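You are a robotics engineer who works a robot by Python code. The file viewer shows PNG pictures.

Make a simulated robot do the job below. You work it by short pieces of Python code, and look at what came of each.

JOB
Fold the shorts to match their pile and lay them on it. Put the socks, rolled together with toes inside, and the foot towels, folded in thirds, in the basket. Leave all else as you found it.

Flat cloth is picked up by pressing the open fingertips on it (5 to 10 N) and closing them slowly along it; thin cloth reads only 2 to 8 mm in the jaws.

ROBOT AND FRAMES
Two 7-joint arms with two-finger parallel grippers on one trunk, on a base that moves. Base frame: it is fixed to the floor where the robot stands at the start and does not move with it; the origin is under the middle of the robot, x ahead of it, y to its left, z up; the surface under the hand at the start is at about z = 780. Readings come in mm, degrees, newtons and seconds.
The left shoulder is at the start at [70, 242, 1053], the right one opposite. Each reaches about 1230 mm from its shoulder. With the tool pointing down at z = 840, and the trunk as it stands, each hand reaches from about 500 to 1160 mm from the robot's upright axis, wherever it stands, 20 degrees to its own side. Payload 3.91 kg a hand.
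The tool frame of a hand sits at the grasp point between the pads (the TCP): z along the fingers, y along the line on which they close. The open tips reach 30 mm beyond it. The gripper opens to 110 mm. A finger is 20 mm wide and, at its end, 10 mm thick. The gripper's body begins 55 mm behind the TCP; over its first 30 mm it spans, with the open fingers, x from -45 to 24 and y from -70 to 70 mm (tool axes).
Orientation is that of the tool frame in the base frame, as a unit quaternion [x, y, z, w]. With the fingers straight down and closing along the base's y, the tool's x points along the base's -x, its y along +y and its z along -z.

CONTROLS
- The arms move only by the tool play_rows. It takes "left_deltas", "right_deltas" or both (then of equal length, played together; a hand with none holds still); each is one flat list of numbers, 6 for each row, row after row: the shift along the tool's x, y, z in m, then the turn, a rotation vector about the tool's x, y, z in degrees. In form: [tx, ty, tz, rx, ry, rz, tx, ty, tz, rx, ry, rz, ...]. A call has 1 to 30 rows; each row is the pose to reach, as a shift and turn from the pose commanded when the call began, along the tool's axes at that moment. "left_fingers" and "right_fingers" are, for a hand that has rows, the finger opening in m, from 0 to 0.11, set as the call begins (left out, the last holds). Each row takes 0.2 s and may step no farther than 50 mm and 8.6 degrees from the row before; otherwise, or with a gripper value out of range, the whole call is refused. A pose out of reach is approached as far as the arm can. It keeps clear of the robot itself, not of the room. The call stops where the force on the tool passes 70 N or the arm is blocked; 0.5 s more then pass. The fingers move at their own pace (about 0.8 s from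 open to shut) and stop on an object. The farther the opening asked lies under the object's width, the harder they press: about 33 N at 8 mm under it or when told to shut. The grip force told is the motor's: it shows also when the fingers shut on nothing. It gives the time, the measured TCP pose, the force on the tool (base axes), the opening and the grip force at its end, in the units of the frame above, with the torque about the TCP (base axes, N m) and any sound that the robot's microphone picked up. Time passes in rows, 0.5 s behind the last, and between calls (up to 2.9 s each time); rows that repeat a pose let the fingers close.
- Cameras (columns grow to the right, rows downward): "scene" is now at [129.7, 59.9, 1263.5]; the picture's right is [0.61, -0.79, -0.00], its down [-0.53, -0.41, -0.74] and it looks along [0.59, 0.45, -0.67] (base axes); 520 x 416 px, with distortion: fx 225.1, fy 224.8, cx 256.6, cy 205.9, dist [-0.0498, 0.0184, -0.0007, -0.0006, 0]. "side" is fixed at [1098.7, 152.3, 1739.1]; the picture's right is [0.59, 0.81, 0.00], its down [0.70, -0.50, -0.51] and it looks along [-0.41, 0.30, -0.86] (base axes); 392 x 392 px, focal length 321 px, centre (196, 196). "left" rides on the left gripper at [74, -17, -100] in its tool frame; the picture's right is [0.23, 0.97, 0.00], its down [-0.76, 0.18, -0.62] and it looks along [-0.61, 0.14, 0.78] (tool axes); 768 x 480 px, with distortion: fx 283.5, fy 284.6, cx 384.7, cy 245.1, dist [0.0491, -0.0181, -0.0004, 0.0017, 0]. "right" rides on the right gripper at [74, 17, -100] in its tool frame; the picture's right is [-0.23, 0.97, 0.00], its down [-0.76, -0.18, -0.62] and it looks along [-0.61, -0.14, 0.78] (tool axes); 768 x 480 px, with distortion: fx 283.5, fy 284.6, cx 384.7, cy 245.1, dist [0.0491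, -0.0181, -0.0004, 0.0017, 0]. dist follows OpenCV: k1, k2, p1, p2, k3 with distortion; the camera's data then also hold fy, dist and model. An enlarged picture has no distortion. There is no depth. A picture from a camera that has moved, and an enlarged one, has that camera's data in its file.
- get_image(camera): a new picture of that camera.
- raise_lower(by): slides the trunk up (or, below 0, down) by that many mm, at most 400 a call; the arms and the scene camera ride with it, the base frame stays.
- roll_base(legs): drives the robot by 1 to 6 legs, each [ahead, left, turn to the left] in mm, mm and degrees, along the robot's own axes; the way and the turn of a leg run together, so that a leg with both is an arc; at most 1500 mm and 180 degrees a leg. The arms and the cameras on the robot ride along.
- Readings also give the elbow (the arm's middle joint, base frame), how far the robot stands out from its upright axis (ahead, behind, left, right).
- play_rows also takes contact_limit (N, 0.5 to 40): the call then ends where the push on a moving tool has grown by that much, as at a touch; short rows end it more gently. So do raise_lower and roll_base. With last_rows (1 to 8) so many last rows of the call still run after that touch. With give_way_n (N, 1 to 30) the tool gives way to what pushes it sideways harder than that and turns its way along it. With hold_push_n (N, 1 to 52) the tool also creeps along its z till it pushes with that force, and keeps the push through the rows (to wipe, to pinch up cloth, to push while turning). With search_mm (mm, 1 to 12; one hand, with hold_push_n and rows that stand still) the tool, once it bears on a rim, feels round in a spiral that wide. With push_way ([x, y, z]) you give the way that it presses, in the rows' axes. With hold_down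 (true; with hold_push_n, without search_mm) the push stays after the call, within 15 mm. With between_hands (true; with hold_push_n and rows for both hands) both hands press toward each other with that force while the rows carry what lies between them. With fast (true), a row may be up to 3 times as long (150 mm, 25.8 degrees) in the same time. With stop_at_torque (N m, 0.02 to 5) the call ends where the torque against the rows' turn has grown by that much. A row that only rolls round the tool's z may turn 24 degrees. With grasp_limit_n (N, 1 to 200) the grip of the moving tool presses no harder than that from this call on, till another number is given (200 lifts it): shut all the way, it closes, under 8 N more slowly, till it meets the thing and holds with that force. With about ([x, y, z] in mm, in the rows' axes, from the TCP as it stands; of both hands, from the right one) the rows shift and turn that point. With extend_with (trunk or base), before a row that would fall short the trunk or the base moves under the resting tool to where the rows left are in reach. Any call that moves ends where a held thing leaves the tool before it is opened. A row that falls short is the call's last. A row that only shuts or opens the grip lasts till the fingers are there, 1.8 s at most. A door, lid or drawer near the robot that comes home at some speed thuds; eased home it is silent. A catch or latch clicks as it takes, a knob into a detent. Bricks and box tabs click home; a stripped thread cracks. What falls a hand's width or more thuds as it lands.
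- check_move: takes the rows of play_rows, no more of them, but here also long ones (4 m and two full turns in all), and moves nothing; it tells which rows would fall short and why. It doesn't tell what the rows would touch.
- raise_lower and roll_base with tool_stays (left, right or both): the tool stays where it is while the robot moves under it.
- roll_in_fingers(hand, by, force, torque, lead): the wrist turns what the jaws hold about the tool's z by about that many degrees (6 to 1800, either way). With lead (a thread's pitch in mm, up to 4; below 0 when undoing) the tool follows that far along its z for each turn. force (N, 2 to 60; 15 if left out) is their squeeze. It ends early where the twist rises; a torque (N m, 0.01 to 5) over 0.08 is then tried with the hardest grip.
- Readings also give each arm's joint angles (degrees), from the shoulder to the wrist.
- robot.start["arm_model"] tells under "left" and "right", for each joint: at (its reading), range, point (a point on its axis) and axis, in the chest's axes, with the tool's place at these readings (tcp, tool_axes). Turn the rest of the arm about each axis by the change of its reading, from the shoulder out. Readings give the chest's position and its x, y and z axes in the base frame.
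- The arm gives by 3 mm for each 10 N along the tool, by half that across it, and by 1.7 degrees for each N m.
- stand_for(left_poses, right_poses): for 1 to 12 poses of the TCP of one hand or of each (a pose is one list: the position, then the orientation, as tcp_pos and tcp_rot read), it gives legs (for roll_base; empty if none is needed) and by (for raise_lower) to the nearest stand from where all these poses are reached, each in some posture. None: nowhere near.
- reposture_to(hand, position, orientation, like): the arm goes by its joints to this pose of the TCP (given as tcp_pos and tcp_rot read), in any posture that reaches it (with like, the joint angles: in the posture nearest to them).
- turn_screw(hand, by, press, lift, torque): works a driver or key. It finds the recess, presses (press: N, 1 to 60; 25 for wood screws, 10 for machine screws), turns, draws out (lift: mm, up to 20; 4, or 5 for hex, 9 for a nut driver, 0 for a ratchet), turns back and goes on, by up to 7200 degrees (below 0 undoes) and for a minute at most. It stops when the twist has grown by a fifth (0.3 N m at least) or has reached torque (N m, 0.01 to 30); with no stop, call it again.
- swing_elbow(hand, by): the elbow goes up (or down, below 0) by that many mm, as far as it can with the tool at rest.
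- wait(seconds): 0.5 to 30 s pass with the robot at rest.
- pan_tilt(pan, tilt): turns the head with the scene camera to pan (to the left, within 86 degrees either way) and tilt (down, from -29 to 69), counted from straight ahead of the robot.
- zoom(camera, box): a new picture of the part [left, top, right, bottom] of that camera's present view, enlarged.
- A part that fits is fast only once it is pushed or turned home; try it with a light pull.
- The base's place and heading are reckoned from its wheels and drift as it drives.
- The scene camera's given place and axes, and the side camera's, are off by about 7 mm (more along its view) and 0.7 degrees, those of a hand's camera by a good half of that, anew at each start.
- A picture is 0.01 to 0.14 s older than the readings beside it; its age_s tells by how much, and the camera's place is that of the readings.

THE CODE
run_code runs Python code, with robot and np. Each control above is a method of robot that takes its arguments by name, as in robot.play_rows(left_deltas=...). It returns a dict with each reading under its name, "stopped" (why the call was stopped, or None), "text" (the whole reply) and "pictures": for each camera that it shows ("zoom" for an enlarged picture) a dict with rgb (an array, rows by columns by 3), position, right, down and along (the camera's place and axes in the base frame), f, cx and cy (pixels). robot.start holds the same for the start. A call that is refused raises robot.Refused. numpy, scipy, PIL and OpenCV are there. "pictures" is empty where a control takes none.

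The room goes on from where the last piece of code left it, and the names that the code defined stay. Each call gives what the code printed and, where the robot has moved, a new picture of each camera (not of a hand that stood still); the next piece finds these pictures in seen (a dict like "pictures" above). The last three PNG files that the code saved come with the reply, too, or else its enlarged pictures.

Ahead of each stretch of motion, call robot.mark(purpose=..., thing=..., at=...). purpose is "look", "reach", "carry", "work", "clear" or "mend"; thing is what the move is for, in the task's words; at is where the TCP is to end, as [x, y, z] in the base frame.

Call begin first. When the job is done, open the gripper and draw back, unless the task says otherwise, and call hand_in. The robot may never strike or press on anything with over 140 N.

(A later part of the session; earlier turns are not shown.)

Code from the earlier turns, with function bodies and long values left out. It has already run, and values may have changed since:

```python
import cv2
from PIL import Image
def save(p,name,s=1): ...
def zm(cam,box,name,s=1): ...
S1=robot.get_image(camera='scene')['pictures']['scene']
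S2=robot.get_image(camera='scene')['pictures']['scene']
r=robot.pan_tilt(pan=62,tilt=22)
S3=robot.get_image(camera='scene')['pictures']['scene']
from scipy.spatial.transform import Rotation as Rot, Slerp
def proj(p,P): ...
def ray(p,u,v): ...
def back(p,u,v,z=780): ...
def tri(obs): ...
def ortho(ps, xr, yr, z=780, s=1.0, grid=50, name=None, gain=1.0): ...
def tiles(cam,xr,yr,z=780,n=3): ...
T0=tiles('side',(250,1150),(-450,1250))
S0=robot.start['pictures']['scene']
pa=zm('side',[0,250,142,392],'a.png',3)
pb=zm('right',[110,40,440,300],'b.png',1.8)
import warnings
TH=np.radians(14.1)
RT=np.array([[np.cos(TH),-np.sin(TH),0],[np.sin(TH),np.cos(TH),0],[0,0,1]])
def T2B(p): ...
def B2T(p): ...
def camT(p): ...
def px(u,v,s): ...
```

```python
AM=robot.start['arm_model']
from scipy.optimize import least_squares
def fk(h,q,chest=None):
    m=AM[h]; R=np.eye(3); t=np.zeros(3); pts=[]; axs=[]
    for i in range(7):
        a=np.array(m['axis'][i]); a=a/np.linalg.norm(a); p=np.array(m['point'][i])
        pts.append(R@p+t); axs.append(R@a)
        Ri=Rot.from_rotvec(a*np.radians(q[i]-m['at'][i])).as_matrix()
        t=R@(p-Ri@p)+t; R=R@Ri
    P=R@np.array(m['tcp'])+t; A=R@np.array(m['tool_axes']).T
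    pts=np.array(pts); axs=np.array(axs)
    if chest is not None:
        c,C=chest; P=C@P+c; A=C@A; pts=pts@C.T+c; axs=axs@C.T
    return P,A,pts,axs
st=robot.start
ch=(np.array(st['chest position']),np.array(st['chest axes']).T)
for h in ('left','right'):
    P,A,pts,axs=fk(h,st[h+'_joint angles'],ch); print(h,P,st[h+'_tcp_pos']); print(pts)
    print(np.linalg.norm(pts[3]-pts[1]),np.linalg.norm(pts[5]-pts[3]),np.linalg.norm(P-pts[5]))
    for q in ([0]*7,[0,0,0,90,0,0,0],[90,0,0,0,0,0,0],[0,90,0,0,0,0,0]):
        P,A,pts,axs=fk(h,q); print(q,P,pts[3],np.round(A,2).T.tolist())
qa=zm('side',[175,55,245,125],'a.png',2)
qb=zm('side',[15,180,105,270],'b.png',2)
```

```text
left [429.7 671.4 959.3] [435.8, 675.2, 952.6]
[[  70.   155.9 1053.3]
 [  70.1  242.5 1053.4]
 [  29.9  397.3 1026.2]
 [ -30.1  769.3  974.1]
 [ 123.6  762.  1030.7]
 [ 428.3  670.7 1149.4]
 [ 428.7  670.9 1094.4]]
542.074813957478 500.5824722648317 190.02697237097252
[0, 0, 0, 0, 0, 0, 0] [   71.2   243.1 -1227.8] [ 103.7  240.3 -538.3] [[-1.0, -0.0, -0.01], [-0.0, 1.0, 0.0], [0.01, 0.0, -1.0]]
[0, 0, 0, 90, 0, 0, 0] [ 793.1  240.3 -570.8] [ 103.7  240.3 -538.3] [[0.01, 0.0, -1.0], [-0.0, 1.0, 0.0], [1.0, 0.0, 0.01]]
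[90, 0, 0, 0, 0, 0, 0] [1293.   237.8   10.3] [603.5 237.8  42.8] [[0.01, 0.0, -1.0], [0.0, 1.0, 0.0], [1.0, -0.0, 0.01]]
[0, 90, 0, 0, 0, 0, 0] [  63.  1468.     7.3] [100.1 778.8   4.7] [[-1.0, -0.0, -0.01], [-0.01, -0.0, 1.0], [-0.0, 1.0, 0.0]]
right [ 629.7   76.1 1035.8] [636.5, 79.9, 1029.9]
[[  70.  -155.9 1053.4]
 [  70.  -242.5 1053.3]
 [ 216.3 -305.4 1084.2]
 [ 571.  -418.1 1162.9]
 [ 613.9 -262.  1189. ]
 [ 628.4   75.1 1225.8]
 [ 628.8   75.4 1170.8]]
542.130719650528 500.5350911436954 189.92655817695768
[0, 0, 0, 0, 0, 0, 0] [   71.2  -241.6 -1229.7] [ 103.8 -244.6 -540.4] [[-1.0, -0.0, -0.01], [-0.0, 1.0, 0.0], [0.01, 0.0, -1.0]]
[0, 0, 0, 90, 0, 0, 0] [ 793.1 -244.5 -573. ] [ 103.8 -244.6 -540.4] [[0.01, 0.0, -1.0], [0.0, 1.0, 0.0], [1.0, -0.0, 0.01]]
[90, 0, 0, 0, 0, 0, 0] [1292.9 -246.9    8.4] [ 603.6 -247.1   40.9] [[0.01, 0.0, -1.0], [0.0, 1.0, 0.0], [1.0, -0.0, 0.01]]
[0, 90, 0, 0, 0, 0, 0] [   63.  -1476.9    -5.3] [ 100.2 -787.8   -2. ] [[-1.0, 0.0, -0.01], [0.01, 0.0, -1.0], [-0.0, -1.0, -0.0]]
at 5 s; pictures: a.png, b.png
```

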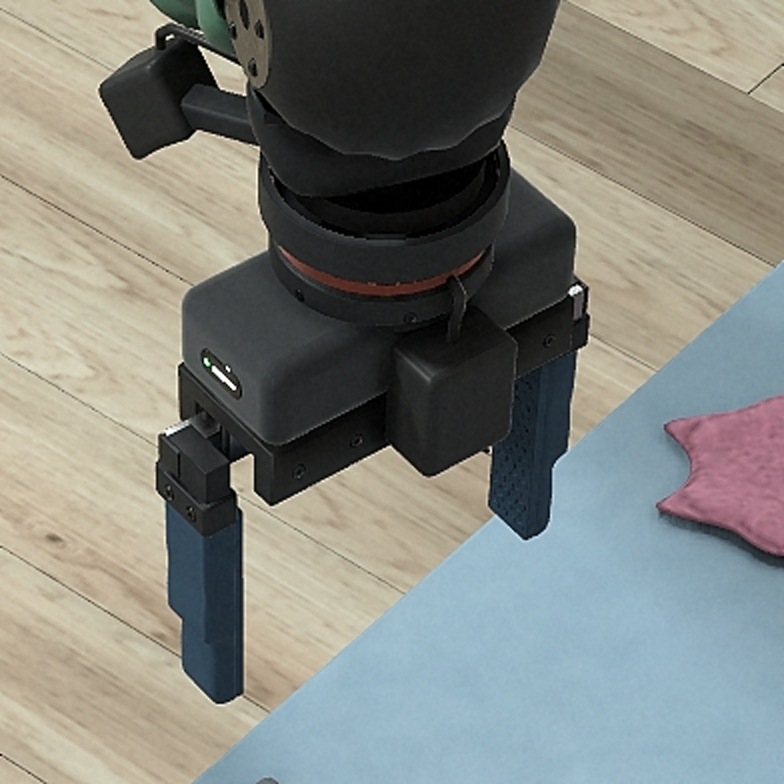

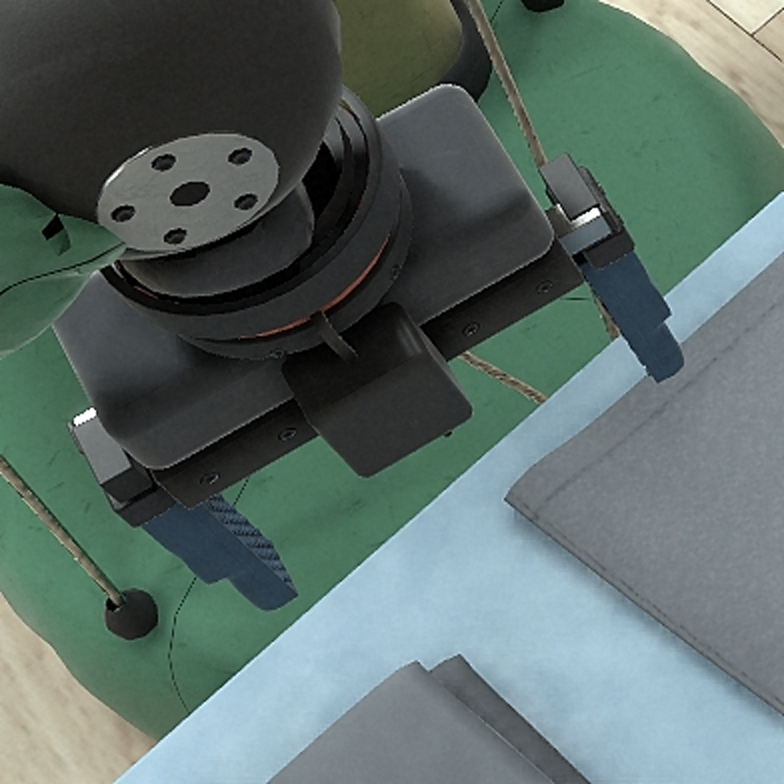

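```python
def pose_of(r,h): return np.array(r[h+'_tcp_pos'],float), Rot.from_quat(r[h+'_tcp_rot']).as_matrix()
def finger_pts(P,R,w):
    out=[]
    for s in (1,-1):
        out.append([P+R@np.array([x,s*(w/2+y),z]) for x,y,z in [(10,0,30),(10,10,30),(-10,10,30),(-10,0,30),(-10,0,-20),(10,0,-20)]])
    return np.array(out)
def overlay(p,P,R,w,name,s=2):
    im=cv2.resize(p['rgb'],None,fx=s,fy=s,interpolation=cv2.INTER_CUBIC)
    for f in finger_pts(P,R,w):
        uv=((proj(p,f)+.5)*s-.5)
        print(uv[:4].ravel())
        uv=np.round(uv).astype(np.int32)
        cv2.polylines(im,[uv[:4]],True,(255,255,0),1,cv2.LINE_AA); cv2.polylines(im,[uv[[0,5,4,3]]],False,(255,0,0),1,cv2.LINE_AA)
    Image.fromarray(im).save(name)
overlay(qa,*pose_of(r,'left'),110,'a.png'); overlay(qb,*pose_of(r,'right'),110,'b.png')
overlay(st['pictures']['right'],*pose_of(st,'right'),110,'c.png')
print(qa['f'],qb['f'])
```

```text
[468.5 505.9 493.1 493.1 531.6 529.  507.  542.1]
[189.3 651.8 163.1 665.5 200.5 704.  226.8 690.1]
[594.5 329.2 625.4 311.6 655.6 361.  624.5 378.9]
[239.  531.5 205.2 550.7 232.5 605.1 266.6 585.5]
[ 987.4  322.7 1032.4  312.7 1027.7  388.2  986.6  396.4]
[558.1 415.4 523.2 422.7 557.7 481.  590.2 474.7]
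1796.9 1397.6
at 5 s; pictures: a.png, b.png, c.png
```

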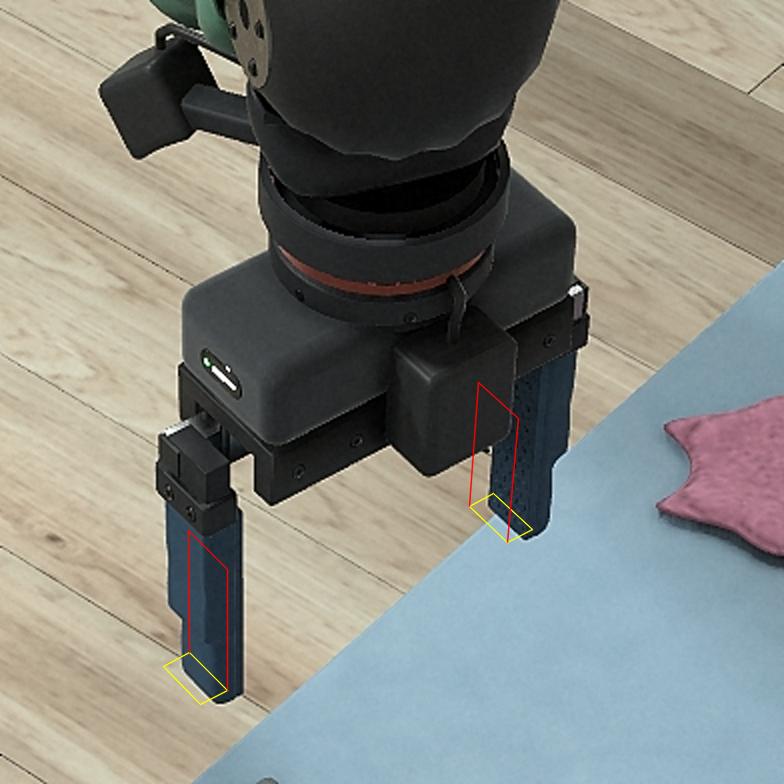

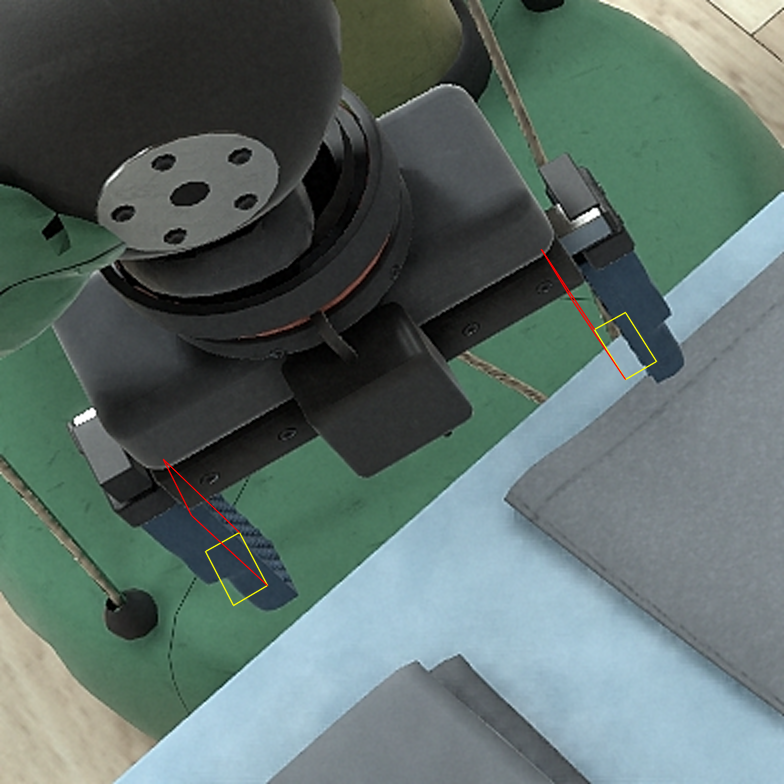

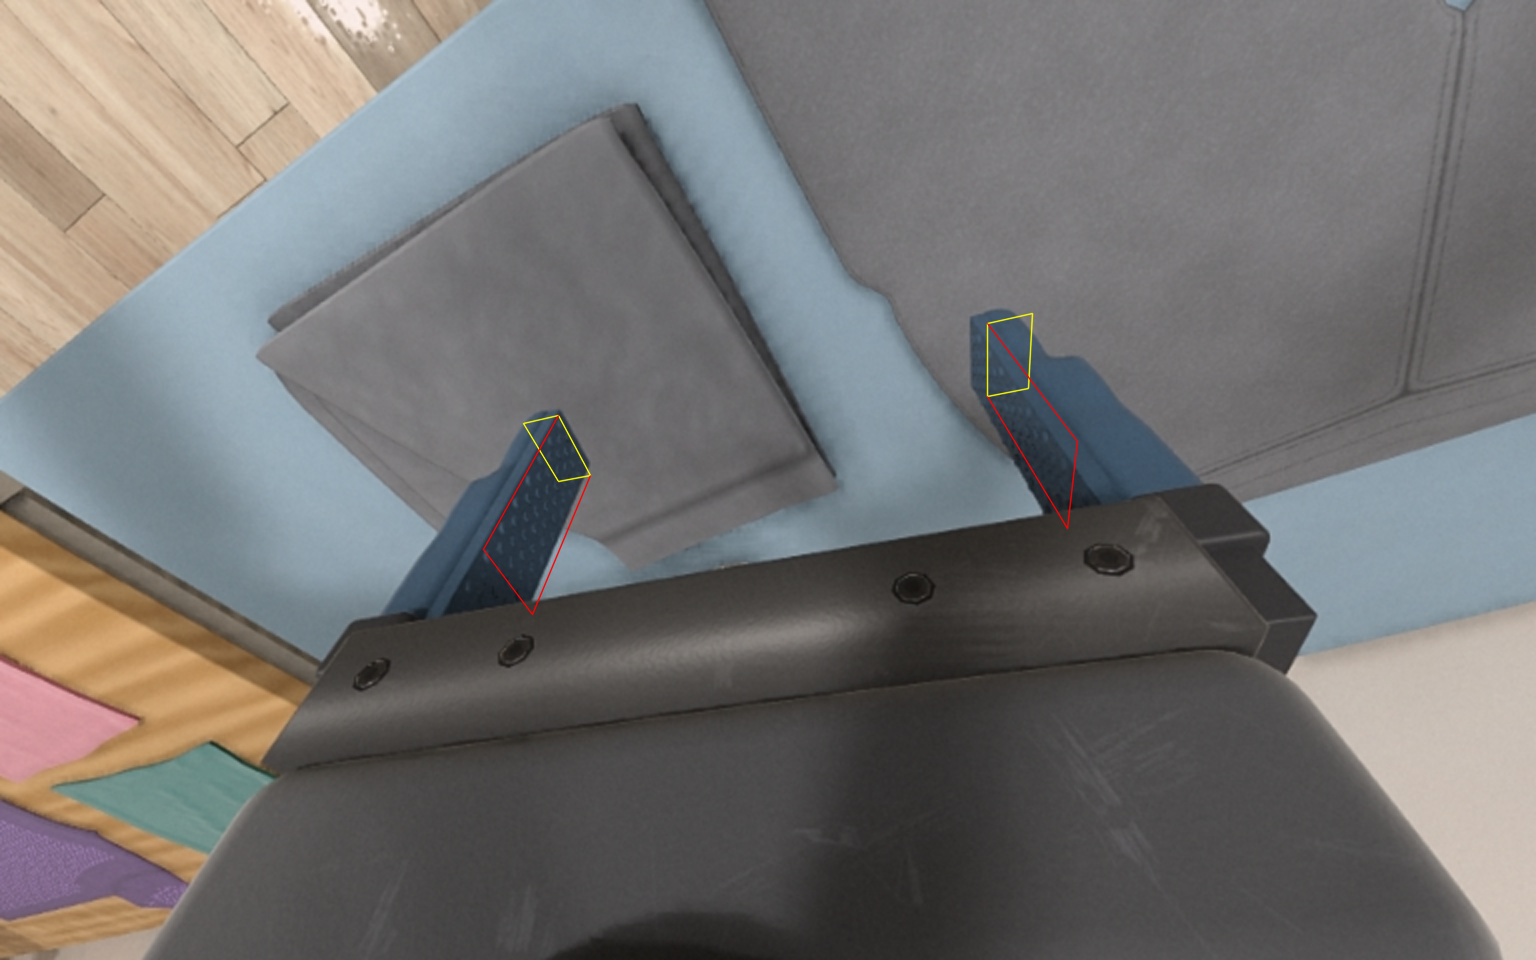

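```python
def blueness(im):
    im=im.astype(np.float32)+5
    return cv2.GaussianBlur(np.clip((im[...,2]-im[...,0])/(im.sum(-1)),-0.02,0.2),(0,0),1.5)
feats=[(530.5,576.8),(533.7,290.5),(533.7,222.1),(531.6,-60),(722,256.8),(540,800),(688,660),(939,1176.8),(953,780),(1213,782),(712,552),(712,-38),(925,985),(770,1130)]
T0T=[camT(p) for p in T0]
views={'left':st['pictures']['left'],'right':st['pictures']['right'],'S0':S0,'S1':S1,'S2':S2,'S3':S3}
OBS=[]
for i,(u,v) in enumerate(feats):
    tp=blueness(ortho(T0T,(u-24,u+24),(v-24,v+24),z=783,s=2,grid=0))
    for nm,p in views.items():
        raw=ortho(camT(p),(u-52,u+52),(v-52,v+52),z=783,s=2,grid=0)
        if (raw.sum(-1)==0).mean()>0.35: continue
        m=cv2.matchTemplate(blueness(raw),tp,cv2.TM_CCOEFF_NORMED); _,mx,_,(c,rr)=cv2.minMaxLoc(m)
        du=-(rr-56)/2; dv=-(c-56)/2
        if mx>0.85 and max(abs(du),abs(dv))<27: OBS.append((i,nm,proj(camT(p),[u+du,v+dv,783]))); print(i,(u,v),nm,round(mx,2),du,dv)
overlay(st['pictures']['left'],*pose_of(st,'left'),110,'c.png')
```

```text
0 (530.5, 576.8) left 0.93 -5.5 -11.0
1 (533.7, 290.5) left 0.85 -8.0 -8.0
3 (531.6, -60) S0 0.92 -4.5 0.0
3 (531.6, -60) S1 0.93 -9.0 -13.5
4 (722, 256.8) S0 0.95 -6.5 -5.5
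4 (722, 256.8) S2 0.97 4.0 -12.0
4 (722, 256.8) S3 0.95 -0.5 1.5
5 (540, 800) left 0.99 -1.5 -14.0
5 (540, 800) S3 0.95 1.0 -10.0
6 (688, 660) S0 0.95 -11.5 -19.5
6 (688, 660) S3 0.94 -1.5 -5.5
8 (953, 780) S0 0.87 -16.5 -25.5
8 (953, 780) S3 0.86 -2.0 -9.5
9 (1213, 782) S0 0.88 4.5 -13.5
9 (1213, 782) S2 0.9 14.0 -26.5
10 (712, 552) left 0.99 -0.5 -12.0
10 (712, 552) S0 0.93 -10.0 -14.5
10 (712, 552) S3 0.92 -1.0 -4.0
11 (712, -38) right 1.0 -12.5 -7.0
11 (712, -38) S0 0.96 -11.0 -1.5
11 (712, -38) S1 0.98 -17.5 -16.0
11 (712, -38) S2 0.97 0.5 -9.5
11 (712, -38) S3 0.98 -7.0 1.5
12 (925, 985) left 0.92 -4.5 -15.5
13 (770, 1130) S3 0.91 11.5 0.0
[ 984.4  413.7 1019.7  420.9  984.6  479.8  951.8  473.5]
[553.2 321.4 508.3 311.5 512.9 387.3 553.9 395.5]
at 5 s; pictures: c.png
```

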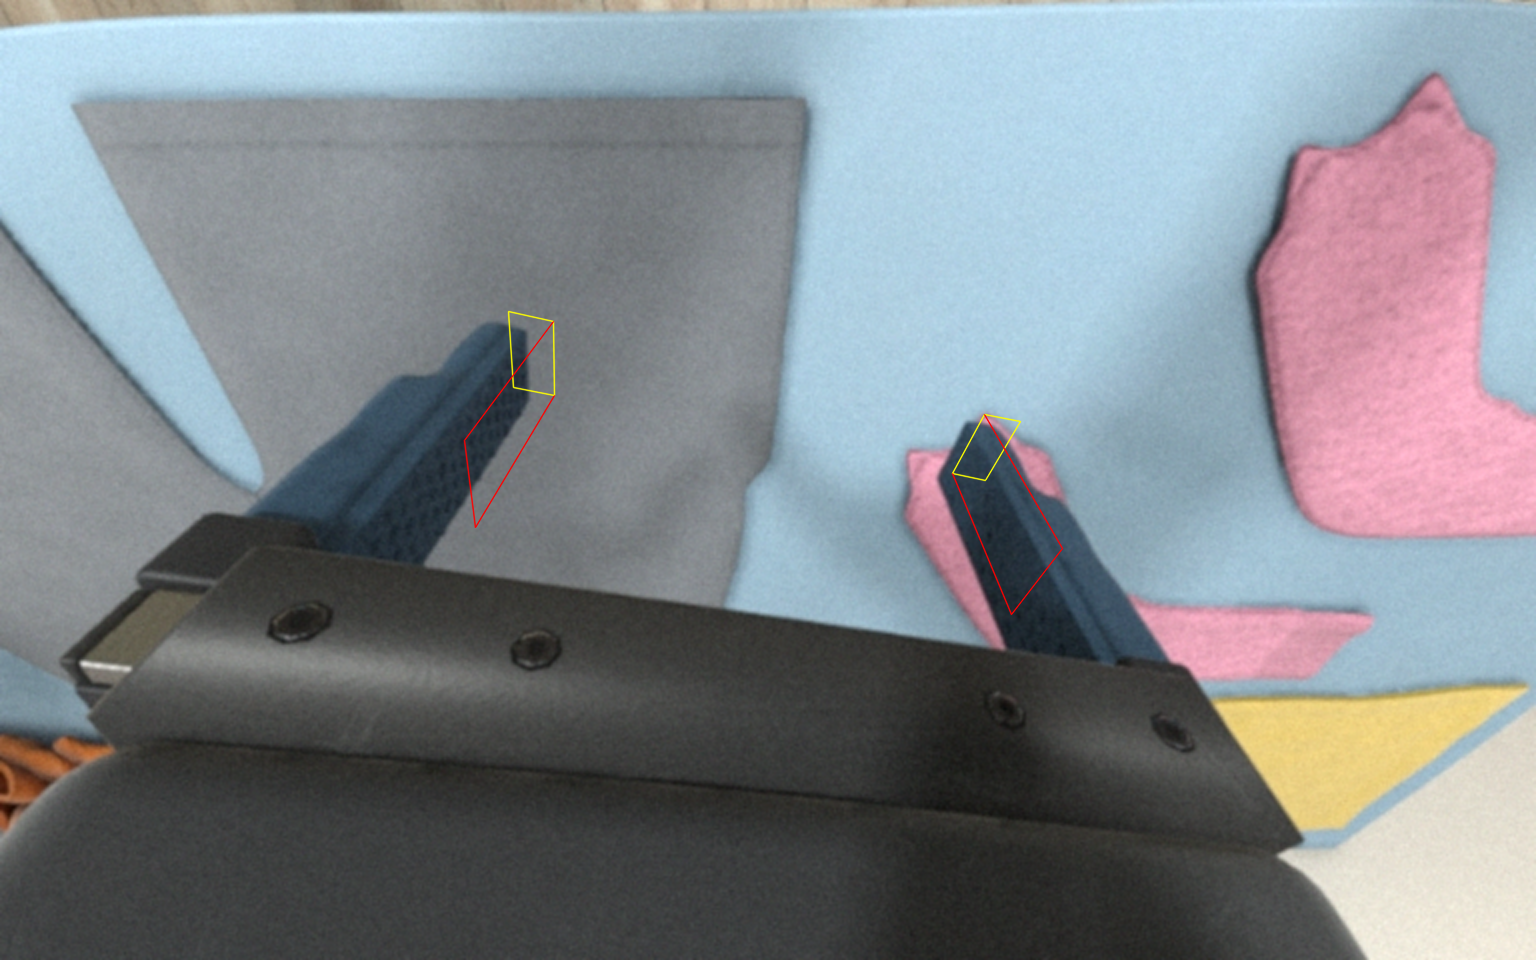

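```python
print(qa['along']*100,st['pictures']['side']['along']*100,qa['cx'],qa['cy'],pb['along']*100,st['pictures']['right']['along']*100)
def corr(p,c):
    M=np.array([p['right'],p['down'],p['along']],float).T
    U,_,Vt=np.linalg.svd(M); M=U@Vt
    M2=M@Rot.from_rotvec(np.radians(c[3:6])).as_matrix()
    q=dict(p); q['position']=np.asarray(p['position'])+M@c[:3]; q['right'],q['down'],q['along']=M2.T
    return q
side0=st['pictures']['side']
camof={'left':'left','right':'right','S0':'scene','S1':'scene','S2':'scene','S3':'scene'}
anch=[] # (cam,pic,point(base),uv,sigma px)
fl=finger_pts(*pose_of(st,'left'),110); fr=finger_pts(*pose_of(st,'right'),110)
for P_,uv in [(fl[0][0],(969,423)),(fl[0][3],(938,480)),(fl[1][0],(526,331)),(fl[1][3],(528,400))]: anch.append(('left',views['left'],P_,px(*uv,2),1.5))
for P_,uv in [(fr[0][0],(971,317)),(fr[0][3],(973,388)),(fr[1][0],(557,411)),(fr[1][3],(588,472))]: anch.append(('right',views['right'],P_,px(*uv,2),1.5))
fl2=finger_pts(*pose_of(r,'left'),110); fr2=finger_pts(*pose_of(r,'right'),110)
for P_,uv in [(fl2[0][0],(489,505)),(fl2[0][3],(526,540)),(fl2[1][3],(243,692))]: anch.append(('side',qa,P_,px(*uv,2),1.5))
for P_,uv in [(fr2[0][3],(655,382)),(fr2[1][3],(298,594))]: anch.append(('side',qb,P_,px(*uv,2),1.5))
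# scene: fingertip centres at start
for P_,uv in [(fl[0][:4].mean(0),(374,374)),(fl[1][:4].mean(0),(429,403))]: anch.append(('scene',S0,P_,px(*uv,2.5),1.0))
for P_,uv in [(fr[0][:4].mean(0),(903,401)),(fr[1][:4].mean(0),(1044,447))]: anch.append(('scene',S0,P_,px(*uv,2.5),1.0))
OB2=[o for o in OBS if not (o[0] in (1,13,9))]
OB2.append((len(feats),'right',proj(camT(views['right']),[940.8,245.8,780])))
F=[np.array([u,v,783.]) for u,v in feats]+[np.array([950.5,256.8,780])]
OB2.append((1,'left',proj(camT(views['left']),[530.8,274.2,780]))); F[1]=np.array([533.7,290.5,780])
OB2.append((7,'left',proj(camT(views['left']),[939,1156.7,780]))); F[7]=np.array([939,1176.8,780])
suv=[proj(camT(side0),f) for f in F]
names=['side','scene','left','right']
def resid(x):
    C={n:x[6*i:6*i+6] for i,n in enumerate(names)}; zt=x[24]; out=[]
    for n in names:
        k=1 if n in('side','scene') else 0.55
        out+=list(C[n]/(k*np.array([4,4,8,.45,.45,.45])))
    out.append((zt-783)/4)
    sc=camT(corr(side0,C['side'])); P=[back(sc,*uv,zt) for uv in suv]
    for i,nm,uv in OB2:
        out+=list((proj(camT(corr(views[nm],C[camof[nm]])),P[i])-uv)/(0.7 if camof[nm]=='scene' else 1.2))
    for n,p,X,uv,sg in anch: out+=list((proj(corr(p,C[n]),X)-np.array(uv))/sg)
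    return np.array(out)
x0=np.zeros(25); x0[24]=783
sol=least_squares(resid,x0,loss='soft_l1')
np.set_printoptions(precision=2)
CAL={n:sol.x[6*i:6*i+6] for i,n in enumerate(names)}; print(CAL,sol.x[24]); print(resid(sol.x)[25:])
sc=camT(corr(side0,CAL['side']))
for f,uv in zip(F,suv): print(f[:2],back(sc,*uv,sol.x[24])[:2]-f[:2])
np.set_printoptions(precision=1)
```

```text
[-41.3  29.8 -86. ] [-41.3  29.8 -86. ] 117.6 789.6 [ 60.5 -14.3 -78.3] [ 60.6 -14.2 -78.3]
{'side': array([-4.95, -4.29, -1.65, -0.24, -0.13,  0.27]), 'scene': array([  3.32,  -2.41, -12.1 ,  -0.11,  -0.34,   0.23]), 'left': array([ 4.46, -1.44,  0.81,  0.2 ,  0.29,  0.25]), 'right': array([ 1.91,  1.81, -3.9 , -0.12,  0.01,  0.16])} 781.9415665744723
[ 0.14  3.12  0.21  1.85  0.9   0.52  0.09  0.87 -0.48  0.71  0.15  1.2   1.58 -0.65 -0.12 -0.1   0.38 -0.57  0.28  0.05 -0.17 -0.48 -0.05 -0.13
  0.43 -1.06  0.27 -0.09 -0.12  0.18  0.1   1.15  0.33 -0.34 -0.77 -0.88  0.   -0.2  -0.08 -0.71 -0.86  0.52 -0.04 -0.27 -0.75 -0.02  0.21  0.33
 -1.49 -0.92 -1.49 -0.06  0.92 -0.55  1.14  1.14  0.6   0.38  0.1   0.74 -0.37 -0.35 -0.13 -1.28 -0.6  -0.66 -0.02 -0.3   1.32 -0.93 -0.96  1.12
 -0.05 -0.26  0.23 -0.    0.68 -0.26 -0.26 -0.42 -0.95 -0.72]
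[530.5 576.8] [-4.75 -4.55]
[533.7 290.5] [-4.82 -5.38]
[533.7 222.1] [-7.05 -4.12]
[531.6 -60. ] [-8.89 -4.9 ]
[722.  256.8] [-6.22 -4.7 ]
[540. 800.] [-3.3  -5.66]
[688. 660.] [-4.1  -5.43]
[ 939.  1176.8] [ -1.49 -14.43]
[953. 780.] [-3.54 -7.01]
[1213.  782.] [-3.73 -7.94]
[712. 552.] [-4.67 -5.09]
[712. -38.] [-7.84 -5.34]
[925. 985.] [-2.71 -8.45]
[ 770. 1130.] [-1.73 -9.27]
[950.5 256.8] [-5.09 -6.61]
at 5 s; pictures: none, as the robot has not moved
```

```python
TH=np.radians(13.75)
RT=np.array([[np.cos(TH),-np.sin(TH),0],[np.sin(TH),np.cos(TH),0],[0,0,1]])
DRIFT=np.zeros(3)   # true table position = reckoned + DRIFT  (u,v,angle deg about the table origin)
def _D(): return Rot.from_euler('z',DRIFT[2],degrees=True).as_matrix(), np.array([DRIFT[0],DRIFT[1],0.])
def B2T(p): A,t=_D(); return A@RT.T@np.asarray(p,float)+t
def T2B(p): A,t=_D(); return RT@A.T@(np.asarray(p,float)-t)
def RB2T(R): A,t=_D(); return A@RT.T@R
def RT2B(R): A,t=_D(); return RT@A.T@R
def cam(p,name):
    q=corr(p,CAL[name])
    if name=='side':
        for k in ['position','right','down','along']: q[k]=RT.T@q[k]
    else:
        q['position']=B2T(q['position'])
        for k in ['right','down','along']: q[k]=RB2T(q[k])
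    return q
def shot(name): return cam(robot.get_image(camera=name)['pictures'][name],name)
def zoomc(name,box): return cam(robot.zoom(camera=name,box=[int(b) for b in box])['pictures']['zoom'],name)
def tilesT(name,ur,vr,z=782,n=3):
    g=shot(name); h,w=g['rgb'].shape[:2]
    X,Y=np.meshgrid(np.linspace(*ur,20),np.linspace(*vr,20))
    uv=proj(g,np.stack([X,Y,np.full_like(X,z)],-1)).reshape(-1,2)
    uv=uv[np.abs(uv).max(1)<5000]
    u0,v0=np.clip(uv.min(0),0,[w,h]); u1,v1=np.clip(uv.max(0),0,[w,h])
    tw,th=w/n,h/n
    nu=max(1,int(np.ceil((u1-u0)/(tw*0.85)))); nv=max(1,int(np.ceil((v1-v0)/(th*0.85))))
    out=[g]
    for a in np.linspace(u0,max(u0,u1-tw),nu):
        for b in np.linspace(v0,max(v0,v1-th),nv):
            a=min(a,w-tw); b=min(b,h-th)
            out.append(zoomc(name,[a,b,a+tw,b+th]))
    return out
def top(name,ur,vr,z=782,fn='a.png',n=3,grid=50,px_=1200,gain=1.0):
    s=min(px_/(vr[1]-vr[0]),1000/(ur[1]-ur[0]))
    ts=tilesT(name,ur,vr,z,n); ortho(ts,ur,vr,z=z,s=s,grid=grid,name=fn,gain=gain); print(fn,'scale',round(s,3)); return ts
def look(name,P,rad,fn='a.png',s=None):
    g=shot(name); h,w=g['rgb'].shape[:2]; uv=proj(g,P)
    d=(np.asarray(P)-g['position'])@g['along']; r_=rad/d*g['f']
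    box=[max(0,uv[0]-r_),max(0,uv[1]-r_),min(w,uv[0]+r_),min(h,uv[1]+r_)]
    p=zoomc(name,box); s=s or {'side':2.5,'scene':2,'left':1.5,'right':1.5}[name]
    save(p,fn,s); p['s']=s; return p
def Rd(yaw=0,tilt=0,toward=0):
    # fingers down; yaw 0: closing along v, camera on the robot's side. tilt: fingers point toward azimuth 'toward' (0=+u, 90=+v)
    R=Rot.from_euler('z',yaw,degrees=True).as_matrix()@np.array([[-1,0,0],[0,1,0],[0,0,-1.]])
    a=np.radians(toward); ax=np.array([np.sin(a),-np.cos(a),0])
    return Rot.from_rotvec(ax*np.radians(tilt)).as_matrix()@R
LAST=dict(r)
def tip(h,rd=None):
    P,R=pose_of(rd or LAST,h); R=RB2T(R); return B2T(P)+30*R[:,2],R
from scipy.interpolate import CubicSpline, PchipInterpolator
def dense(start,wps,N=400):
    # wps: list of (tip position, R); equal parameter per waypoint index, shape-preserving
    P=np.array([start[0]]+[np.asarray(w[0],float) for w in wps]); Rs=[start[1]]+[w[1] for w in wps]
    return P,Rs
def plan(paths,step=40,rstep=7.5,starts=None,ease=True,minrows=2):
    hs=list(paths); n=len(paths[hs[0]]); D={}
    for h in hs: D[h]=dense((starts or {}).get(h) or tip(h),paths[h])
    seg=np.zeros(n)
    for h in hs:
        P,Rs=D[h]
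        for i in range(n): seg[i]=max(seg[i],np.linalg.norm(P[i+1]-P[i])/step,np.degrees(Rot.from_matrix(Rs[i].T@Rs[i+1]).magnitude())/rstep,1e-3)
    k=np.r_[0,np.cumsum(seg)]; tt=np.linspace(0,k[-1],800); F={}; ds=np.zeros(799)
    for h in hs:
        P,Rs=D[h]; fp=PchipInterpolator(k,P) if n>1 else (lambda t,P=P:P[0]+np.outer(t/k[-1],P[1]-P[0])); fr=Slerp(k,Rot.from_matrix(np.array(Rs))); F[h]=(fp,fr)
        Pp=fp(tt); Rr=fr(tt); tc=Pp-30*Rr.as_matrix()[:,:,2]
        ds=np.maximum(ds,np.maximum(np.linalg.norm(np.diff(tc,axis=0),axis=1)/step,np.degrees((Rr[:-1].inv()*Rr[1:]).magnitude())/rstep))
    S=np.r_[0,np.cumsum(ds+1e-9)]
    if ease:
        m=max(minrows,int(np.ceil(S[-1]+1.0))); w=np.ones(m); w[0]=0.55; w[-1]=0.45
    else: m=max(1,int(np.ceil(S[-1]))); w=np.ones(m)
    t=np.clip(np.interp(np.cumsum(w)/w.sum()*S[-1],S,tt),0,k[-1])
    return {h:list(zip(F[h][0](t),F[h][1](t).as_matrix())) for h in hs}
def rows_of(h,poses):
    P0,R0=tip(h); P0=P0-30*R0[:,2]; out=[]
    for P,R in poses:
        out+=list(R0.T@(P-30*R[:,2]-P0)/1000)+list(np.degrees(Rot.from_matrix(R0.T@R).as_rotvec()))
    return [float(x) for x in out]
def report(rd):
    global LAST
    LAST={**LAST,**rd}
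    if rd.get('stopped'): print('STOPPED:',rd['stopped'])
    for l in rd['text'].split('\n'):
        if not any(l.startswith(k) for k in ('clock','left_','right_','trunk travel','robot x','stands out','chest','head pan')): print('  >',l)
def state():
    for h in ('left','right'):
        P,R=tip(h); print(h,'tip',P,'z',np.round(R[:,2],2).tolist(),'y',np.round(R[:,1],2).tolist(),'w',LAST[h+'_gripper_width'],'gf',LAST[h+'_gripper_force'],'F',RB2T(np.array(LAST[h+'_force'])),'q',np.round(LAST[h+'_joint angles']).astype(int).tolist(),'elb',np.round(B2T(LAST[h+'_elbow'])).astype(int).tolist())
def play(pl,fing={},**kw):
    n=len(next(iter(pl.values()))); nc=int(np.ceil(n/30)); b=np.linspace(0,n,nc+1).round().astype(int)
    for i in range(nc):
        a={h+'_deltas':rows_of(h,pl[h][b[i]:b[i+1]]) for h in pl}
        if i==0: a.update({h+'_fingers':w/1000 for h,w in fing.items()})
        rd=robot.play_rows(**a,**kw); report(rd)
        if rd['stopped']: break
    return rd
def check(pl):
    n=len(next(iter(pl.values()))); idx=np.unique(np.linspace(0,n-1,min(n,30)).round().astype(int))
    rd=robot.check_move(**{h+'_deltas':rows_of(h,[pl[h][i] for i in idx]) for h in pl}); print('check:',rd['text']); return rd
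def mark(purpose,thing,P,R=None):
    R=Rd() if R is None else R
    robot.mark(purpose=purpose,thing=thing,at=[float(round(x,1)) for x in T2B(np.asarray(P,float)-30*R[:,2])])
# ---- model IK
def ik_step(h,q,P,R,chest,it=12):
    lo,hi=np.array(AM[h]['range']).T; mid=(lo+hi)/2; q=np.array(q,float); T=P-30*R[:,2]
    for _ in range(it):
        p,A,pts,axs=fk(h,q,chest); e=np.r_[(T-p)/300,Rot.from_matrix(R@A.T).as_rotvec()]
        if np.linalg.norm(e)<1e-3: break
        J=np.r_[np.cross(axs,p-pts).T/300,axs.T]
        w=1/(1+ (np.abs(q-mid)/((hi-lo)/2))**8*30)
        dq=w*(J.T@np.linalg.solve(J@np.diag(w)@J.T+1e-4*np.eye(6),e))
        dq=np.degrees(dq); dq*=min(1,15/np.abs(dq).max()); q=np.clip(q+dq,lo,hi)
    p,A,pts,axs=fk(h,q,chest)
    return q,np.linalg.norm(T-p)+3*np.degrees(Rot.from_matrix(R@A.T).magnitude()),np.array([pts[1],pts[3],pts[5],p])
def chest_at(u,v,psi,z): A=Rot.from_euler('z',psi,degrees=True).as_matrix(); return (np.array([u,v,z])+A@[7,3,0],A)
def segd(A,B):
    t=np.linspace(0,1,12)[:,None]
    a=np.vstack([A[i]+t*(A[i+1]-A[i]) for i in range(3)]); b=np.vstack([B[i]+t*(B[i+1]-B[i]) for i in range(3)])
    return np.linalg.norm(a[:,None]-b[None],axis=-1).min()
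def simul(stages,chest,q0=None,verbose=True):
    q={h:np.array((q0 or {}).get(h,LAST[h+'_joint angles']),float) for h in ('left','right')}; cur={}; sk={}
    for h in q: p,A,pts,_=fk(h,q[h],chest); cur[h]=(p+30*A[:,2],A); sk[h]=np.array([pts[1],pts[3],pts[5],p])
    for nm,paths in stages:
        pl=plan(paths,starts=cur); err={h:0 for h in pl}; dmin=1e9; ez=1e9
        for i in range(len(next(iter(pl.values())))):
            for h in pl: q[h],e,sk[h]=ik_step(h,q[h],*pl[h][i],chest); err[h]=max(err[h],e); cur[h]=pl[h][i]; ez=min(ez,sk[h][1][2])
            dmin=min(dmin,segd(sk['left'],sk['right']))
        if verbose: print(nm,'rows',i+1,'err',{h:round(e) for h,e in err.items()},'gap',round(dmin),'elbz',round(ez),{h:q[h].round().astype(int).tolist() for h in pl})
    return q
def arc(P0,P1,hgt,R0,R1,n=8,zend=None):
    out=[]; sl=Slerp([0,1],Rot.from_matrix([R0,R1]))
    for t in np.linspace(0,1,n+1)[1:]:
        s=(1-np.cos(np.pi*t))/2; P=np.asarray(P0,float)*(1-s)+np.asarray(P1,float)*s; P[2]+=hgt*np.sin(np.pi*t); out.append((P,sl(t).as_matrix()))
    return out
stg=[('reach',{'left':[([555,540,790],Rd())],'right':[([960,432,790],Rd())]}),
 ('fold',{'left':arc([555,540,790],[555,-36,800],220,Rd(),Rd(0,35,90)),'right':arc([960,432,790],[960,72,800],140,Rd(),Rd(0,35,90))}),
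 ('reach2',{'left':[([620,50,900],Rd(-30)),([730,215,790],Rd(-90))],'right':[([880,-20,900],Rd(30)),([730,5,790],Rd(90))]}),
 ('lift',{'left':[([730,215,1100],Rd(-90)),([830,-165,1100],Rd(-90))],'right':[([730,5,1100],Rd(90)),([830,-375,1100],Rd(90))]}),
 ('lay',{'left':[([560,-165,815],Rd(-90,45,0))],'right':[([560,-375,815],Rd(90,45,0))]})]
for stand in [(100,110,0,1053),(100,110,0,1200),(110,130,0,1250),(60,150,10,1200)]:
    print(stand); simul(stg,chest_at(*stand))
TS=top('side',(480,1100),(-450,650))
```

```text
(100, 110, 0, 1053)
reach rows 12 err {'left': 0, 'right': 0} gap 400 elbz 976 {'left': [-52, 89, 45, 140, 85, -86, 49], 'right': [85, -11, -88, 50, 84, -90, 62]}
fold rows 22 err {'left': 404, 'right': 0} gap 339 elbz 861 {'left': [-66, 147, 72, 123, 110, -94, 119], 'right': [64, 32, -58, 88, 90, -79, 49]}
reach2 rows 16 err {'left': 380, 'right': 0} gap 191 elbz 880 {'left': [-66, 144, 56, 121, 98, -64, -13], 'right': [79, 43, -83, 121, 83, -94, -12]}
lift rows 19 err {'left': 443, 'right': 0} gap 210 elbz 994 {'left': [-66, 147, 88, 89, 114, -90, -6], 'right': [117, 64, -98, 96, 104, -106, -57]}
lay rows 12 err {'left': 569, 'right': 83} gap 458 elbz 1053 {'left': [-66, 147, 75, 140, 62, -107, 67], 'right': [82, 113, -99, 144, 42, -47, -35]}
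(100, 110, 0, 1200)
reach rows 14 err {'left': 0, 'right': 0} gap 393 elbz 1069 {'left': [-52, 100, 20, 135, 71, -64, 55], 'right': [75, -13, -87, 45, 75, -84, 58]}
fold rows 22 err {'left': 488, 'right': 0} gap 338 elbz 944 {'left': [-66, 147, 63, 124, 99, -86, 123], 'right': [56, 30, -61, 84, 85, -72, 42]}
reach2 rows 16 err {'left': 462, 'right': 0} gap 216 elbz 960 {'left': [-66, 147, 42, 118, 89, -48, -8], 'right': [68, 42, -86, 117, 70, -88, -15]}
lift rows 19 err {'left': 440, 'right': 0} gap 210 elbz 1054 {'left': [-66, 147, 79, 95, 110, -79, -5], 'right': [99, 68, -89, 102, 95, -99, -56]}
lay rows 12 err {'left': 692, 'right': 0} gap 472 elbz 1191 {'left': [-66, 147, 63, 142, 51, -112, 81], 'right': [59, 102, -102, 142, 4, -41, -6]}
(110, 130, 0, 1250)
reach rows 15 err {'left': 0, 'right': 0} gap 395 elbz 1085 {'left': [-55, 115, 11, 134, 65, -47, 68], 'right': [71, -11, -87, 47, 72, -83, 59]}
fold rows 22 err {'left': 545, 'right': 0} gap 340 elbz 979 {'left': [-66, 147, 60, 124, 96, -83, 127], 'right': [53, 32, -62, 83, 86, -69, 38]}
reach2 rows 16 err {'left': 519, 'right': 0} gap 233 elbz 994 {'left': [-66, 147, 41, 117, 85, -45, -2], 'right': [64, 44, -87, 116, 66, -85, -17]}
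lift rows 19 err {'left': 469, 'right': 0} gap 210 elbz 1081 {'left': [-66, 147, 76, 96, 108, -74, -2], 'right': [93, 71, -87, 103, 92, -96, -57]}
lay rows 12 err {'left': 770, 'right': 0} gap 477 elbz 1235 {'left': [-66, 147, 60, 142, 50, -115, 89], 'right': [55, 101, -105, 138, -7, -38, 2]}
(60, 150, 10, 1200)
reach rows 14 err {'left': 0, 'right': 0} gap 398 elbz 1064 {'left': [-60, 134, 25, 128, 81, -45, 63], 'right': [75, 4, -85, 55, 75, -85, 61]}
fold rows 22 err {'left': 631, 'right': 0} gap 368 elbz 980 {'left': [-66, 147, 67, 121, 98, -87, 123], 'right': [54, 45, -59, 85, 92, -69, 38]}
reach2 rows 16 err {'left': 607, 'right': 0} gap 333 elbz 994 {'left': [-66, 147, 53, 110, 93, -53, -12], 'right': [64, 57, -81, 119, 71, -85, -19]}
lift rows 19 err {'left': 643, 'right': 0} gap 300 elbz 1073 {'left': [-66, 147, 81, 93, 109, -76, -4], 'right': [99, 81, -87, 99, 93, -101, -61]}
lay rows 12 err {'left': 843, 'right': 0} gap 465 elbz 1201 {'left': [-66, 147, 66, 142, 51, -115, 84], 'right': [75, 117, -117, 138, 10, -33, -14]}
a.png scale 1.091
at 5 s; pictures: a.png
```

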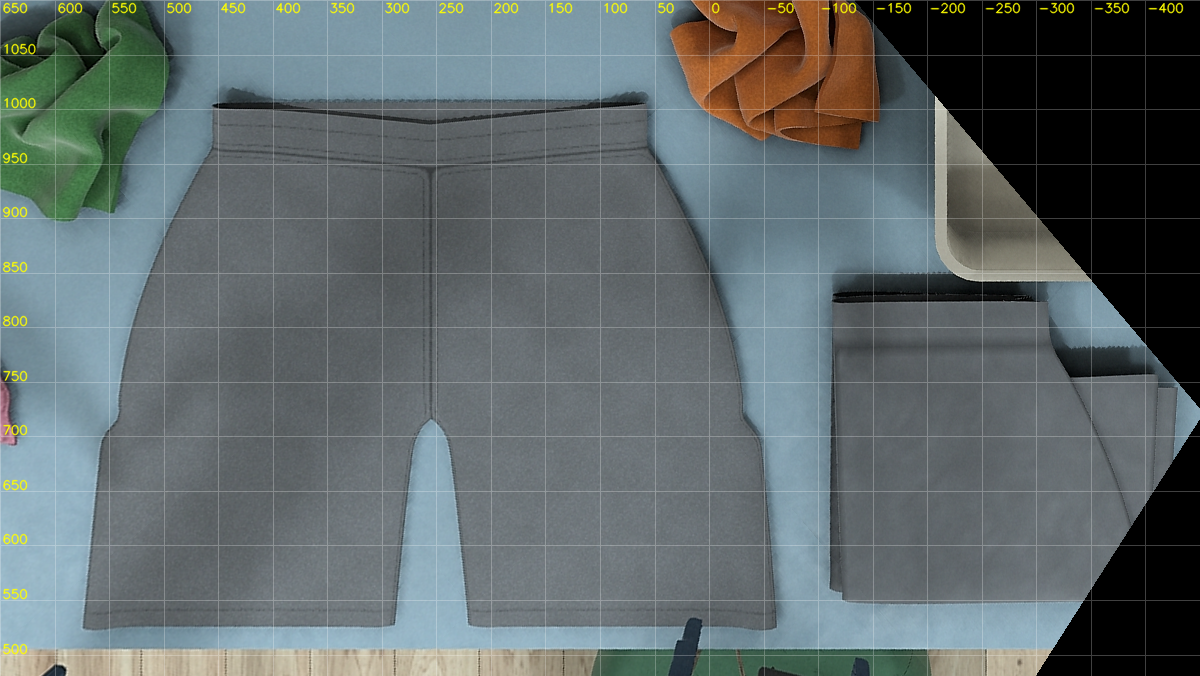

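```python
stg=[('reach',{'left':[([555,545,790],Rd())],'right':[([950,435,790],Rd())]}),
 ('fold',{'left':arc([555,545,790],[555,-33,800],220,Rd(),Rd(0,35,90)),'right':arc([950,435,790],[950,77,800],140,Rd(),Rd(0,35,90))}),
 ('reach2',{'left':[([620,50,900],Rd(-30)),([730,215,790],Rd(-90))],'right':[([880,-20,900],Rd(30)),([730,5,790],Rd(90))]}),
 ('lift',{'left':[([730,215,1100],Rd(-90)),([830,-165,1100],Rd(-90))],'right':[([730,5,1100],Rd(90)),([830,-375,1100],Rd(90))]}),
 ('lay',{'left':[([560,-165,815],Rd(-90,45,0))],'right':[([560,-375,815],Rd(90,45,0))]})]
for stand in [(100,110,0,1053),(100,110,0,1200),(110,130,0,1250),(60,150,10,1200),(100,60,0,1200)]:
    print(stand); simul(stg,chest_at(*stand),q0={'left':[65,65,-65,125,85,-90,10]})
print(robot.stand_for(left_poses=[list(T2B(P-30*R[:,2]))+list(Rot.from_matrix(RT2B(R)).as_quat()) for P,R in [(np.array(s[1]['left'][-1][0],float),s[1]['left'][-1][1]) for s in stg]],right_poses=[list(T2B(P-30*R[:,2]))+list(Rot.from_matrix(RT2B(R)).as_quat()) for P,R in [(np.array(s[1]['right'][-1][0],float),s[1]['right'][-1][1]) for s in stg]])['text'])
```

```text
(100, 110, 0, 1053)
reach rows 12 err {'left': 0, 'right': 0} gap 235 elbz 966 {'left': [57, 91, -65, 139, 85, -85, 48], 'right': [85, -11, -88, 52, 84, -90, 63]}
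fold rows 22 err {'left': 0, 'right': 0} gap 183 elbz 858 {'left': [90, 0, -99, 112, 101, -114, 115], 'right': [63, 32, -58, 90, 89, -79, 50]}
reach2 rows 16 err {'left': 0, 'right': 0} gap 192 elbz 846 {'left': [59, 38, -60, 121, 74, -110, -16], 'right': [79, 43, -83, 121, 83, -94, -12]}
lift rows 19 err {'left': 0, 'right': 0} gap 210 elbz 864 {'left': [97, -4, -69, 73, 91, -112, -11], 'right': [117, 64, -98, 96, 104, -106, -57]}
lay rows 12 err {'left': 0, 'right': 83} gap 210 elbz 1013 {'left': [88, -9, -99, 122, 48, -112, 36], 'right': [82, 113, -99, 144, 42, -47, -35]}
(100, 110, 0, 1200)
reach rows 14 err {'left': 0, 'right': 0} gap 234 elbz 1067 {'left': [42, 87, -69, 135, 70, -74, 50], 'right': [74, -13, -87, 47, 75, -85, 60]}
fold rows 22 err {'left': 11, 'right': 0} gap 181 elbz 942 {'left': [79, -1, -106, 107, 87, -111, 112], 'right': [55, 31, -61, 85, 85, -72, 43]}
reach2 rows 16 err {'left': 0, 'right': 0} gap 192 elbz 922 {'left': [48, 38, -63, 117, 61, -102, -22], 'right': [68, 42, -86, 117, 70, -88, -15]}
lift rows 19 err {'left': 0, 'right': 0} gap 210 elbz 938 {'left': [87, -1, -73, 80, 84, -106, -10], 'right': [99, 68, -89, 102, 95, -99, -56]}
lay rows 12 err {'left': 0, 'right': 0} gap 210 elbz 1062 {'left': [76, -8, -109, 116, 34, -109, 35], 'right': [59, 102, -102, 142, 4, -41, -6]}
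(110, 130, 0, 1250)
reach rows 15 err {'left': 0, 'right': 0} gap 234 elbz 1083 {'left': [38, 83, -70, 134, 63, -72, 54], 'right': [71, -10, -87, 49, 72, -83, 61]}
fold rows 22 err {'left': 19, 'right': 0} gap 173 elbz 977 {'left': [74, -3, -108, 103, 83, -110, 112], 'right': [53, 32, -62, 85, 85, -69, 40]}
reach2 rows 16 err {'left': 0, 'right': 0} gap 190 elbz 954 {'left': [47, 37, -67, 115, 57, -99, -21], 'right': [64, 44, -87, 116, 66, -85, -17]}
lift rows 19 err {'left': 0, 'right': 0} gap 210 elbz 968 {'left': [84, -3, -75, 80, 81, -104, -9], 'right': [93, 71, -87, 103, 93, -96, -57]}
lay rows 12 err {'left': 0, 'right': 0} gap 210 elbz 1072 {'left': [71, -10, -112, 112, 30, -108, 35], 'right': [55, 101, -105, 138, -7, -38, 2]}
(60, 150, 10, 1200)
reach rows 13 err {'left': 0, 'right': 0} gap 242 elbz 1052 {'left': [51, 65, -70, 128, 68, -87, 50], 'right': [75, 4, -85, 56, 75, -85, 62]}
fold rows 22 err {'left': 0, 'right': 0} gap 172 elbz 979 {'left': [83, -15, -109, 94, 89, -107, 102], 'right': [54, 45, -59, 86, 92, -68, 40]}
reach2 rows 16 err {'left': 0, 'right': 0} gap 187 elbz 981 {'left': [63, 24, -79, 105, 66, -95, -23], 'right': [64, 57, -81, 119, 71, -85, -19]}
lift rows 19 err {'left': 0, 'right': 0} gap 210 elbz 996 {'left': [94, -19, -81, 59, 90, -98, -22], 'right': [99, 81, -87, 99, 93, -101, -61]}
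lay rows 12 err {'left': 0, 'right': 0} gap 210 elbz 1081 {'left': [77, -19, -110, 106, 35, -101, 28], 'right': [75, 117, -117, 138, 10, -33, -14]}
(100, 60, 0, 1200)
reach rows 15 err {'left': 0, 'right': 0} gap 234 elbz 1077 {'left': [42, 91, -69, 132, 72, -70, 44], 'right': [75, -21, -88, 35, 76, -83, 56]}
fold rows 22 err {'left': 11, 'right': 0} gap 196 elbz 930 {'left': [77, 5, -105, 113, 85, -113, 112], 'right': [55, 26, -60, 84, 82, -72, 45]}
reach2 rows 16 err {'left': 0, 'right': 0} gap 192 elbz 904 {'left': [43, 41, -56, 118, 60, -104, -27], 'right': [68, 37, -87, 115, 70, -89, -12]}
lift rows 19 err {'left': 0, 'right': 0} gap 210 elbz 920 {'left': [84, 3, -70, 85, 83, -109, -10], 'right': [99, 65, -88, 104, 96, -99, -50]}
lay rows 12 err {'left': 0, 'right': 25} gap 210 elbz 1034 {'left': [73, -2, -109, 122, 30, -111, 33], 'right': [53, 97, -98, 144, 2, -49, -2]}
legs: [[375.0, 225.0, 0.0]]
by: 300.0
at 5 s; pictures: scene, side
```

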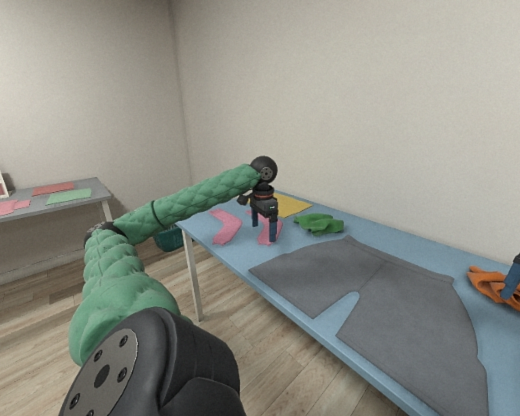

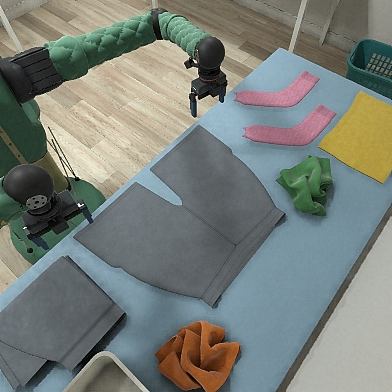

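```python
def stand_now():
    x,y,hd=LAST['robot x, y, heading']; P=B2T([x,y,0]); return (P[0],P[1],hd-np.degrees(TH)+DRIFT[2],LAST['chest position'][2])
def virt(stand,P,R):
    s0=stand_now(); A=Rot.from_euler('z',s0[2]-stand[2],degrees=True).as_matrix()
    return A@(np.asarray(P,float)-[stand[0],stand[1],stand[3]])+[s0[0],s0[1],s0[3]],A@R
def vcheck(stand,stages,sub=1):
    pl={'left':[],'right':[]}
    for nm,paths in stages:
        for h in pl:
            w=paths[h]; w=w[::-1][::sub][::-1] if len(w)>3 else w
            pl[h]+=[virt(stand,*x) for x in w]
    print(len(pl['left']),'rows'); return check(pl)
print(stand_now())
for stand in [(100,110,0,1220),(130,130,0,1300)]:
    print(stand); vcheck(stand,stg,2)
```

```text
(np.float64(0.2852230707914077), np.float64(1.1656104837759136), np.float64(-13.85), 1052.6)
(100, 110, 0, 1220)
10 rows
check: left hand would fall short: row 3, 4, 5, 6, 7, 8, 9, 10 (row 3: joint 4 at its end (1 is at the shoulder); short by 209.0 mm and 8.0 degrees; another posture of the arm reaches the last pose; with extend_with the robot looks for a place from which the rows are in reach)
(130, 130, 0, 1300)
10 rows
check: left hand would fall short: row 2, 3, 4, 5, 6, 7, 8, 9, 10 (row 2: joint 4 at its end (1 is at the shoulder); short by 24.0 mm and 1.0 degrees; another posture of the arm reaches the last pose; with extend_with the robot looks for a place from which the rows are in reach)
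at 5 s; pictures: scene, side
```

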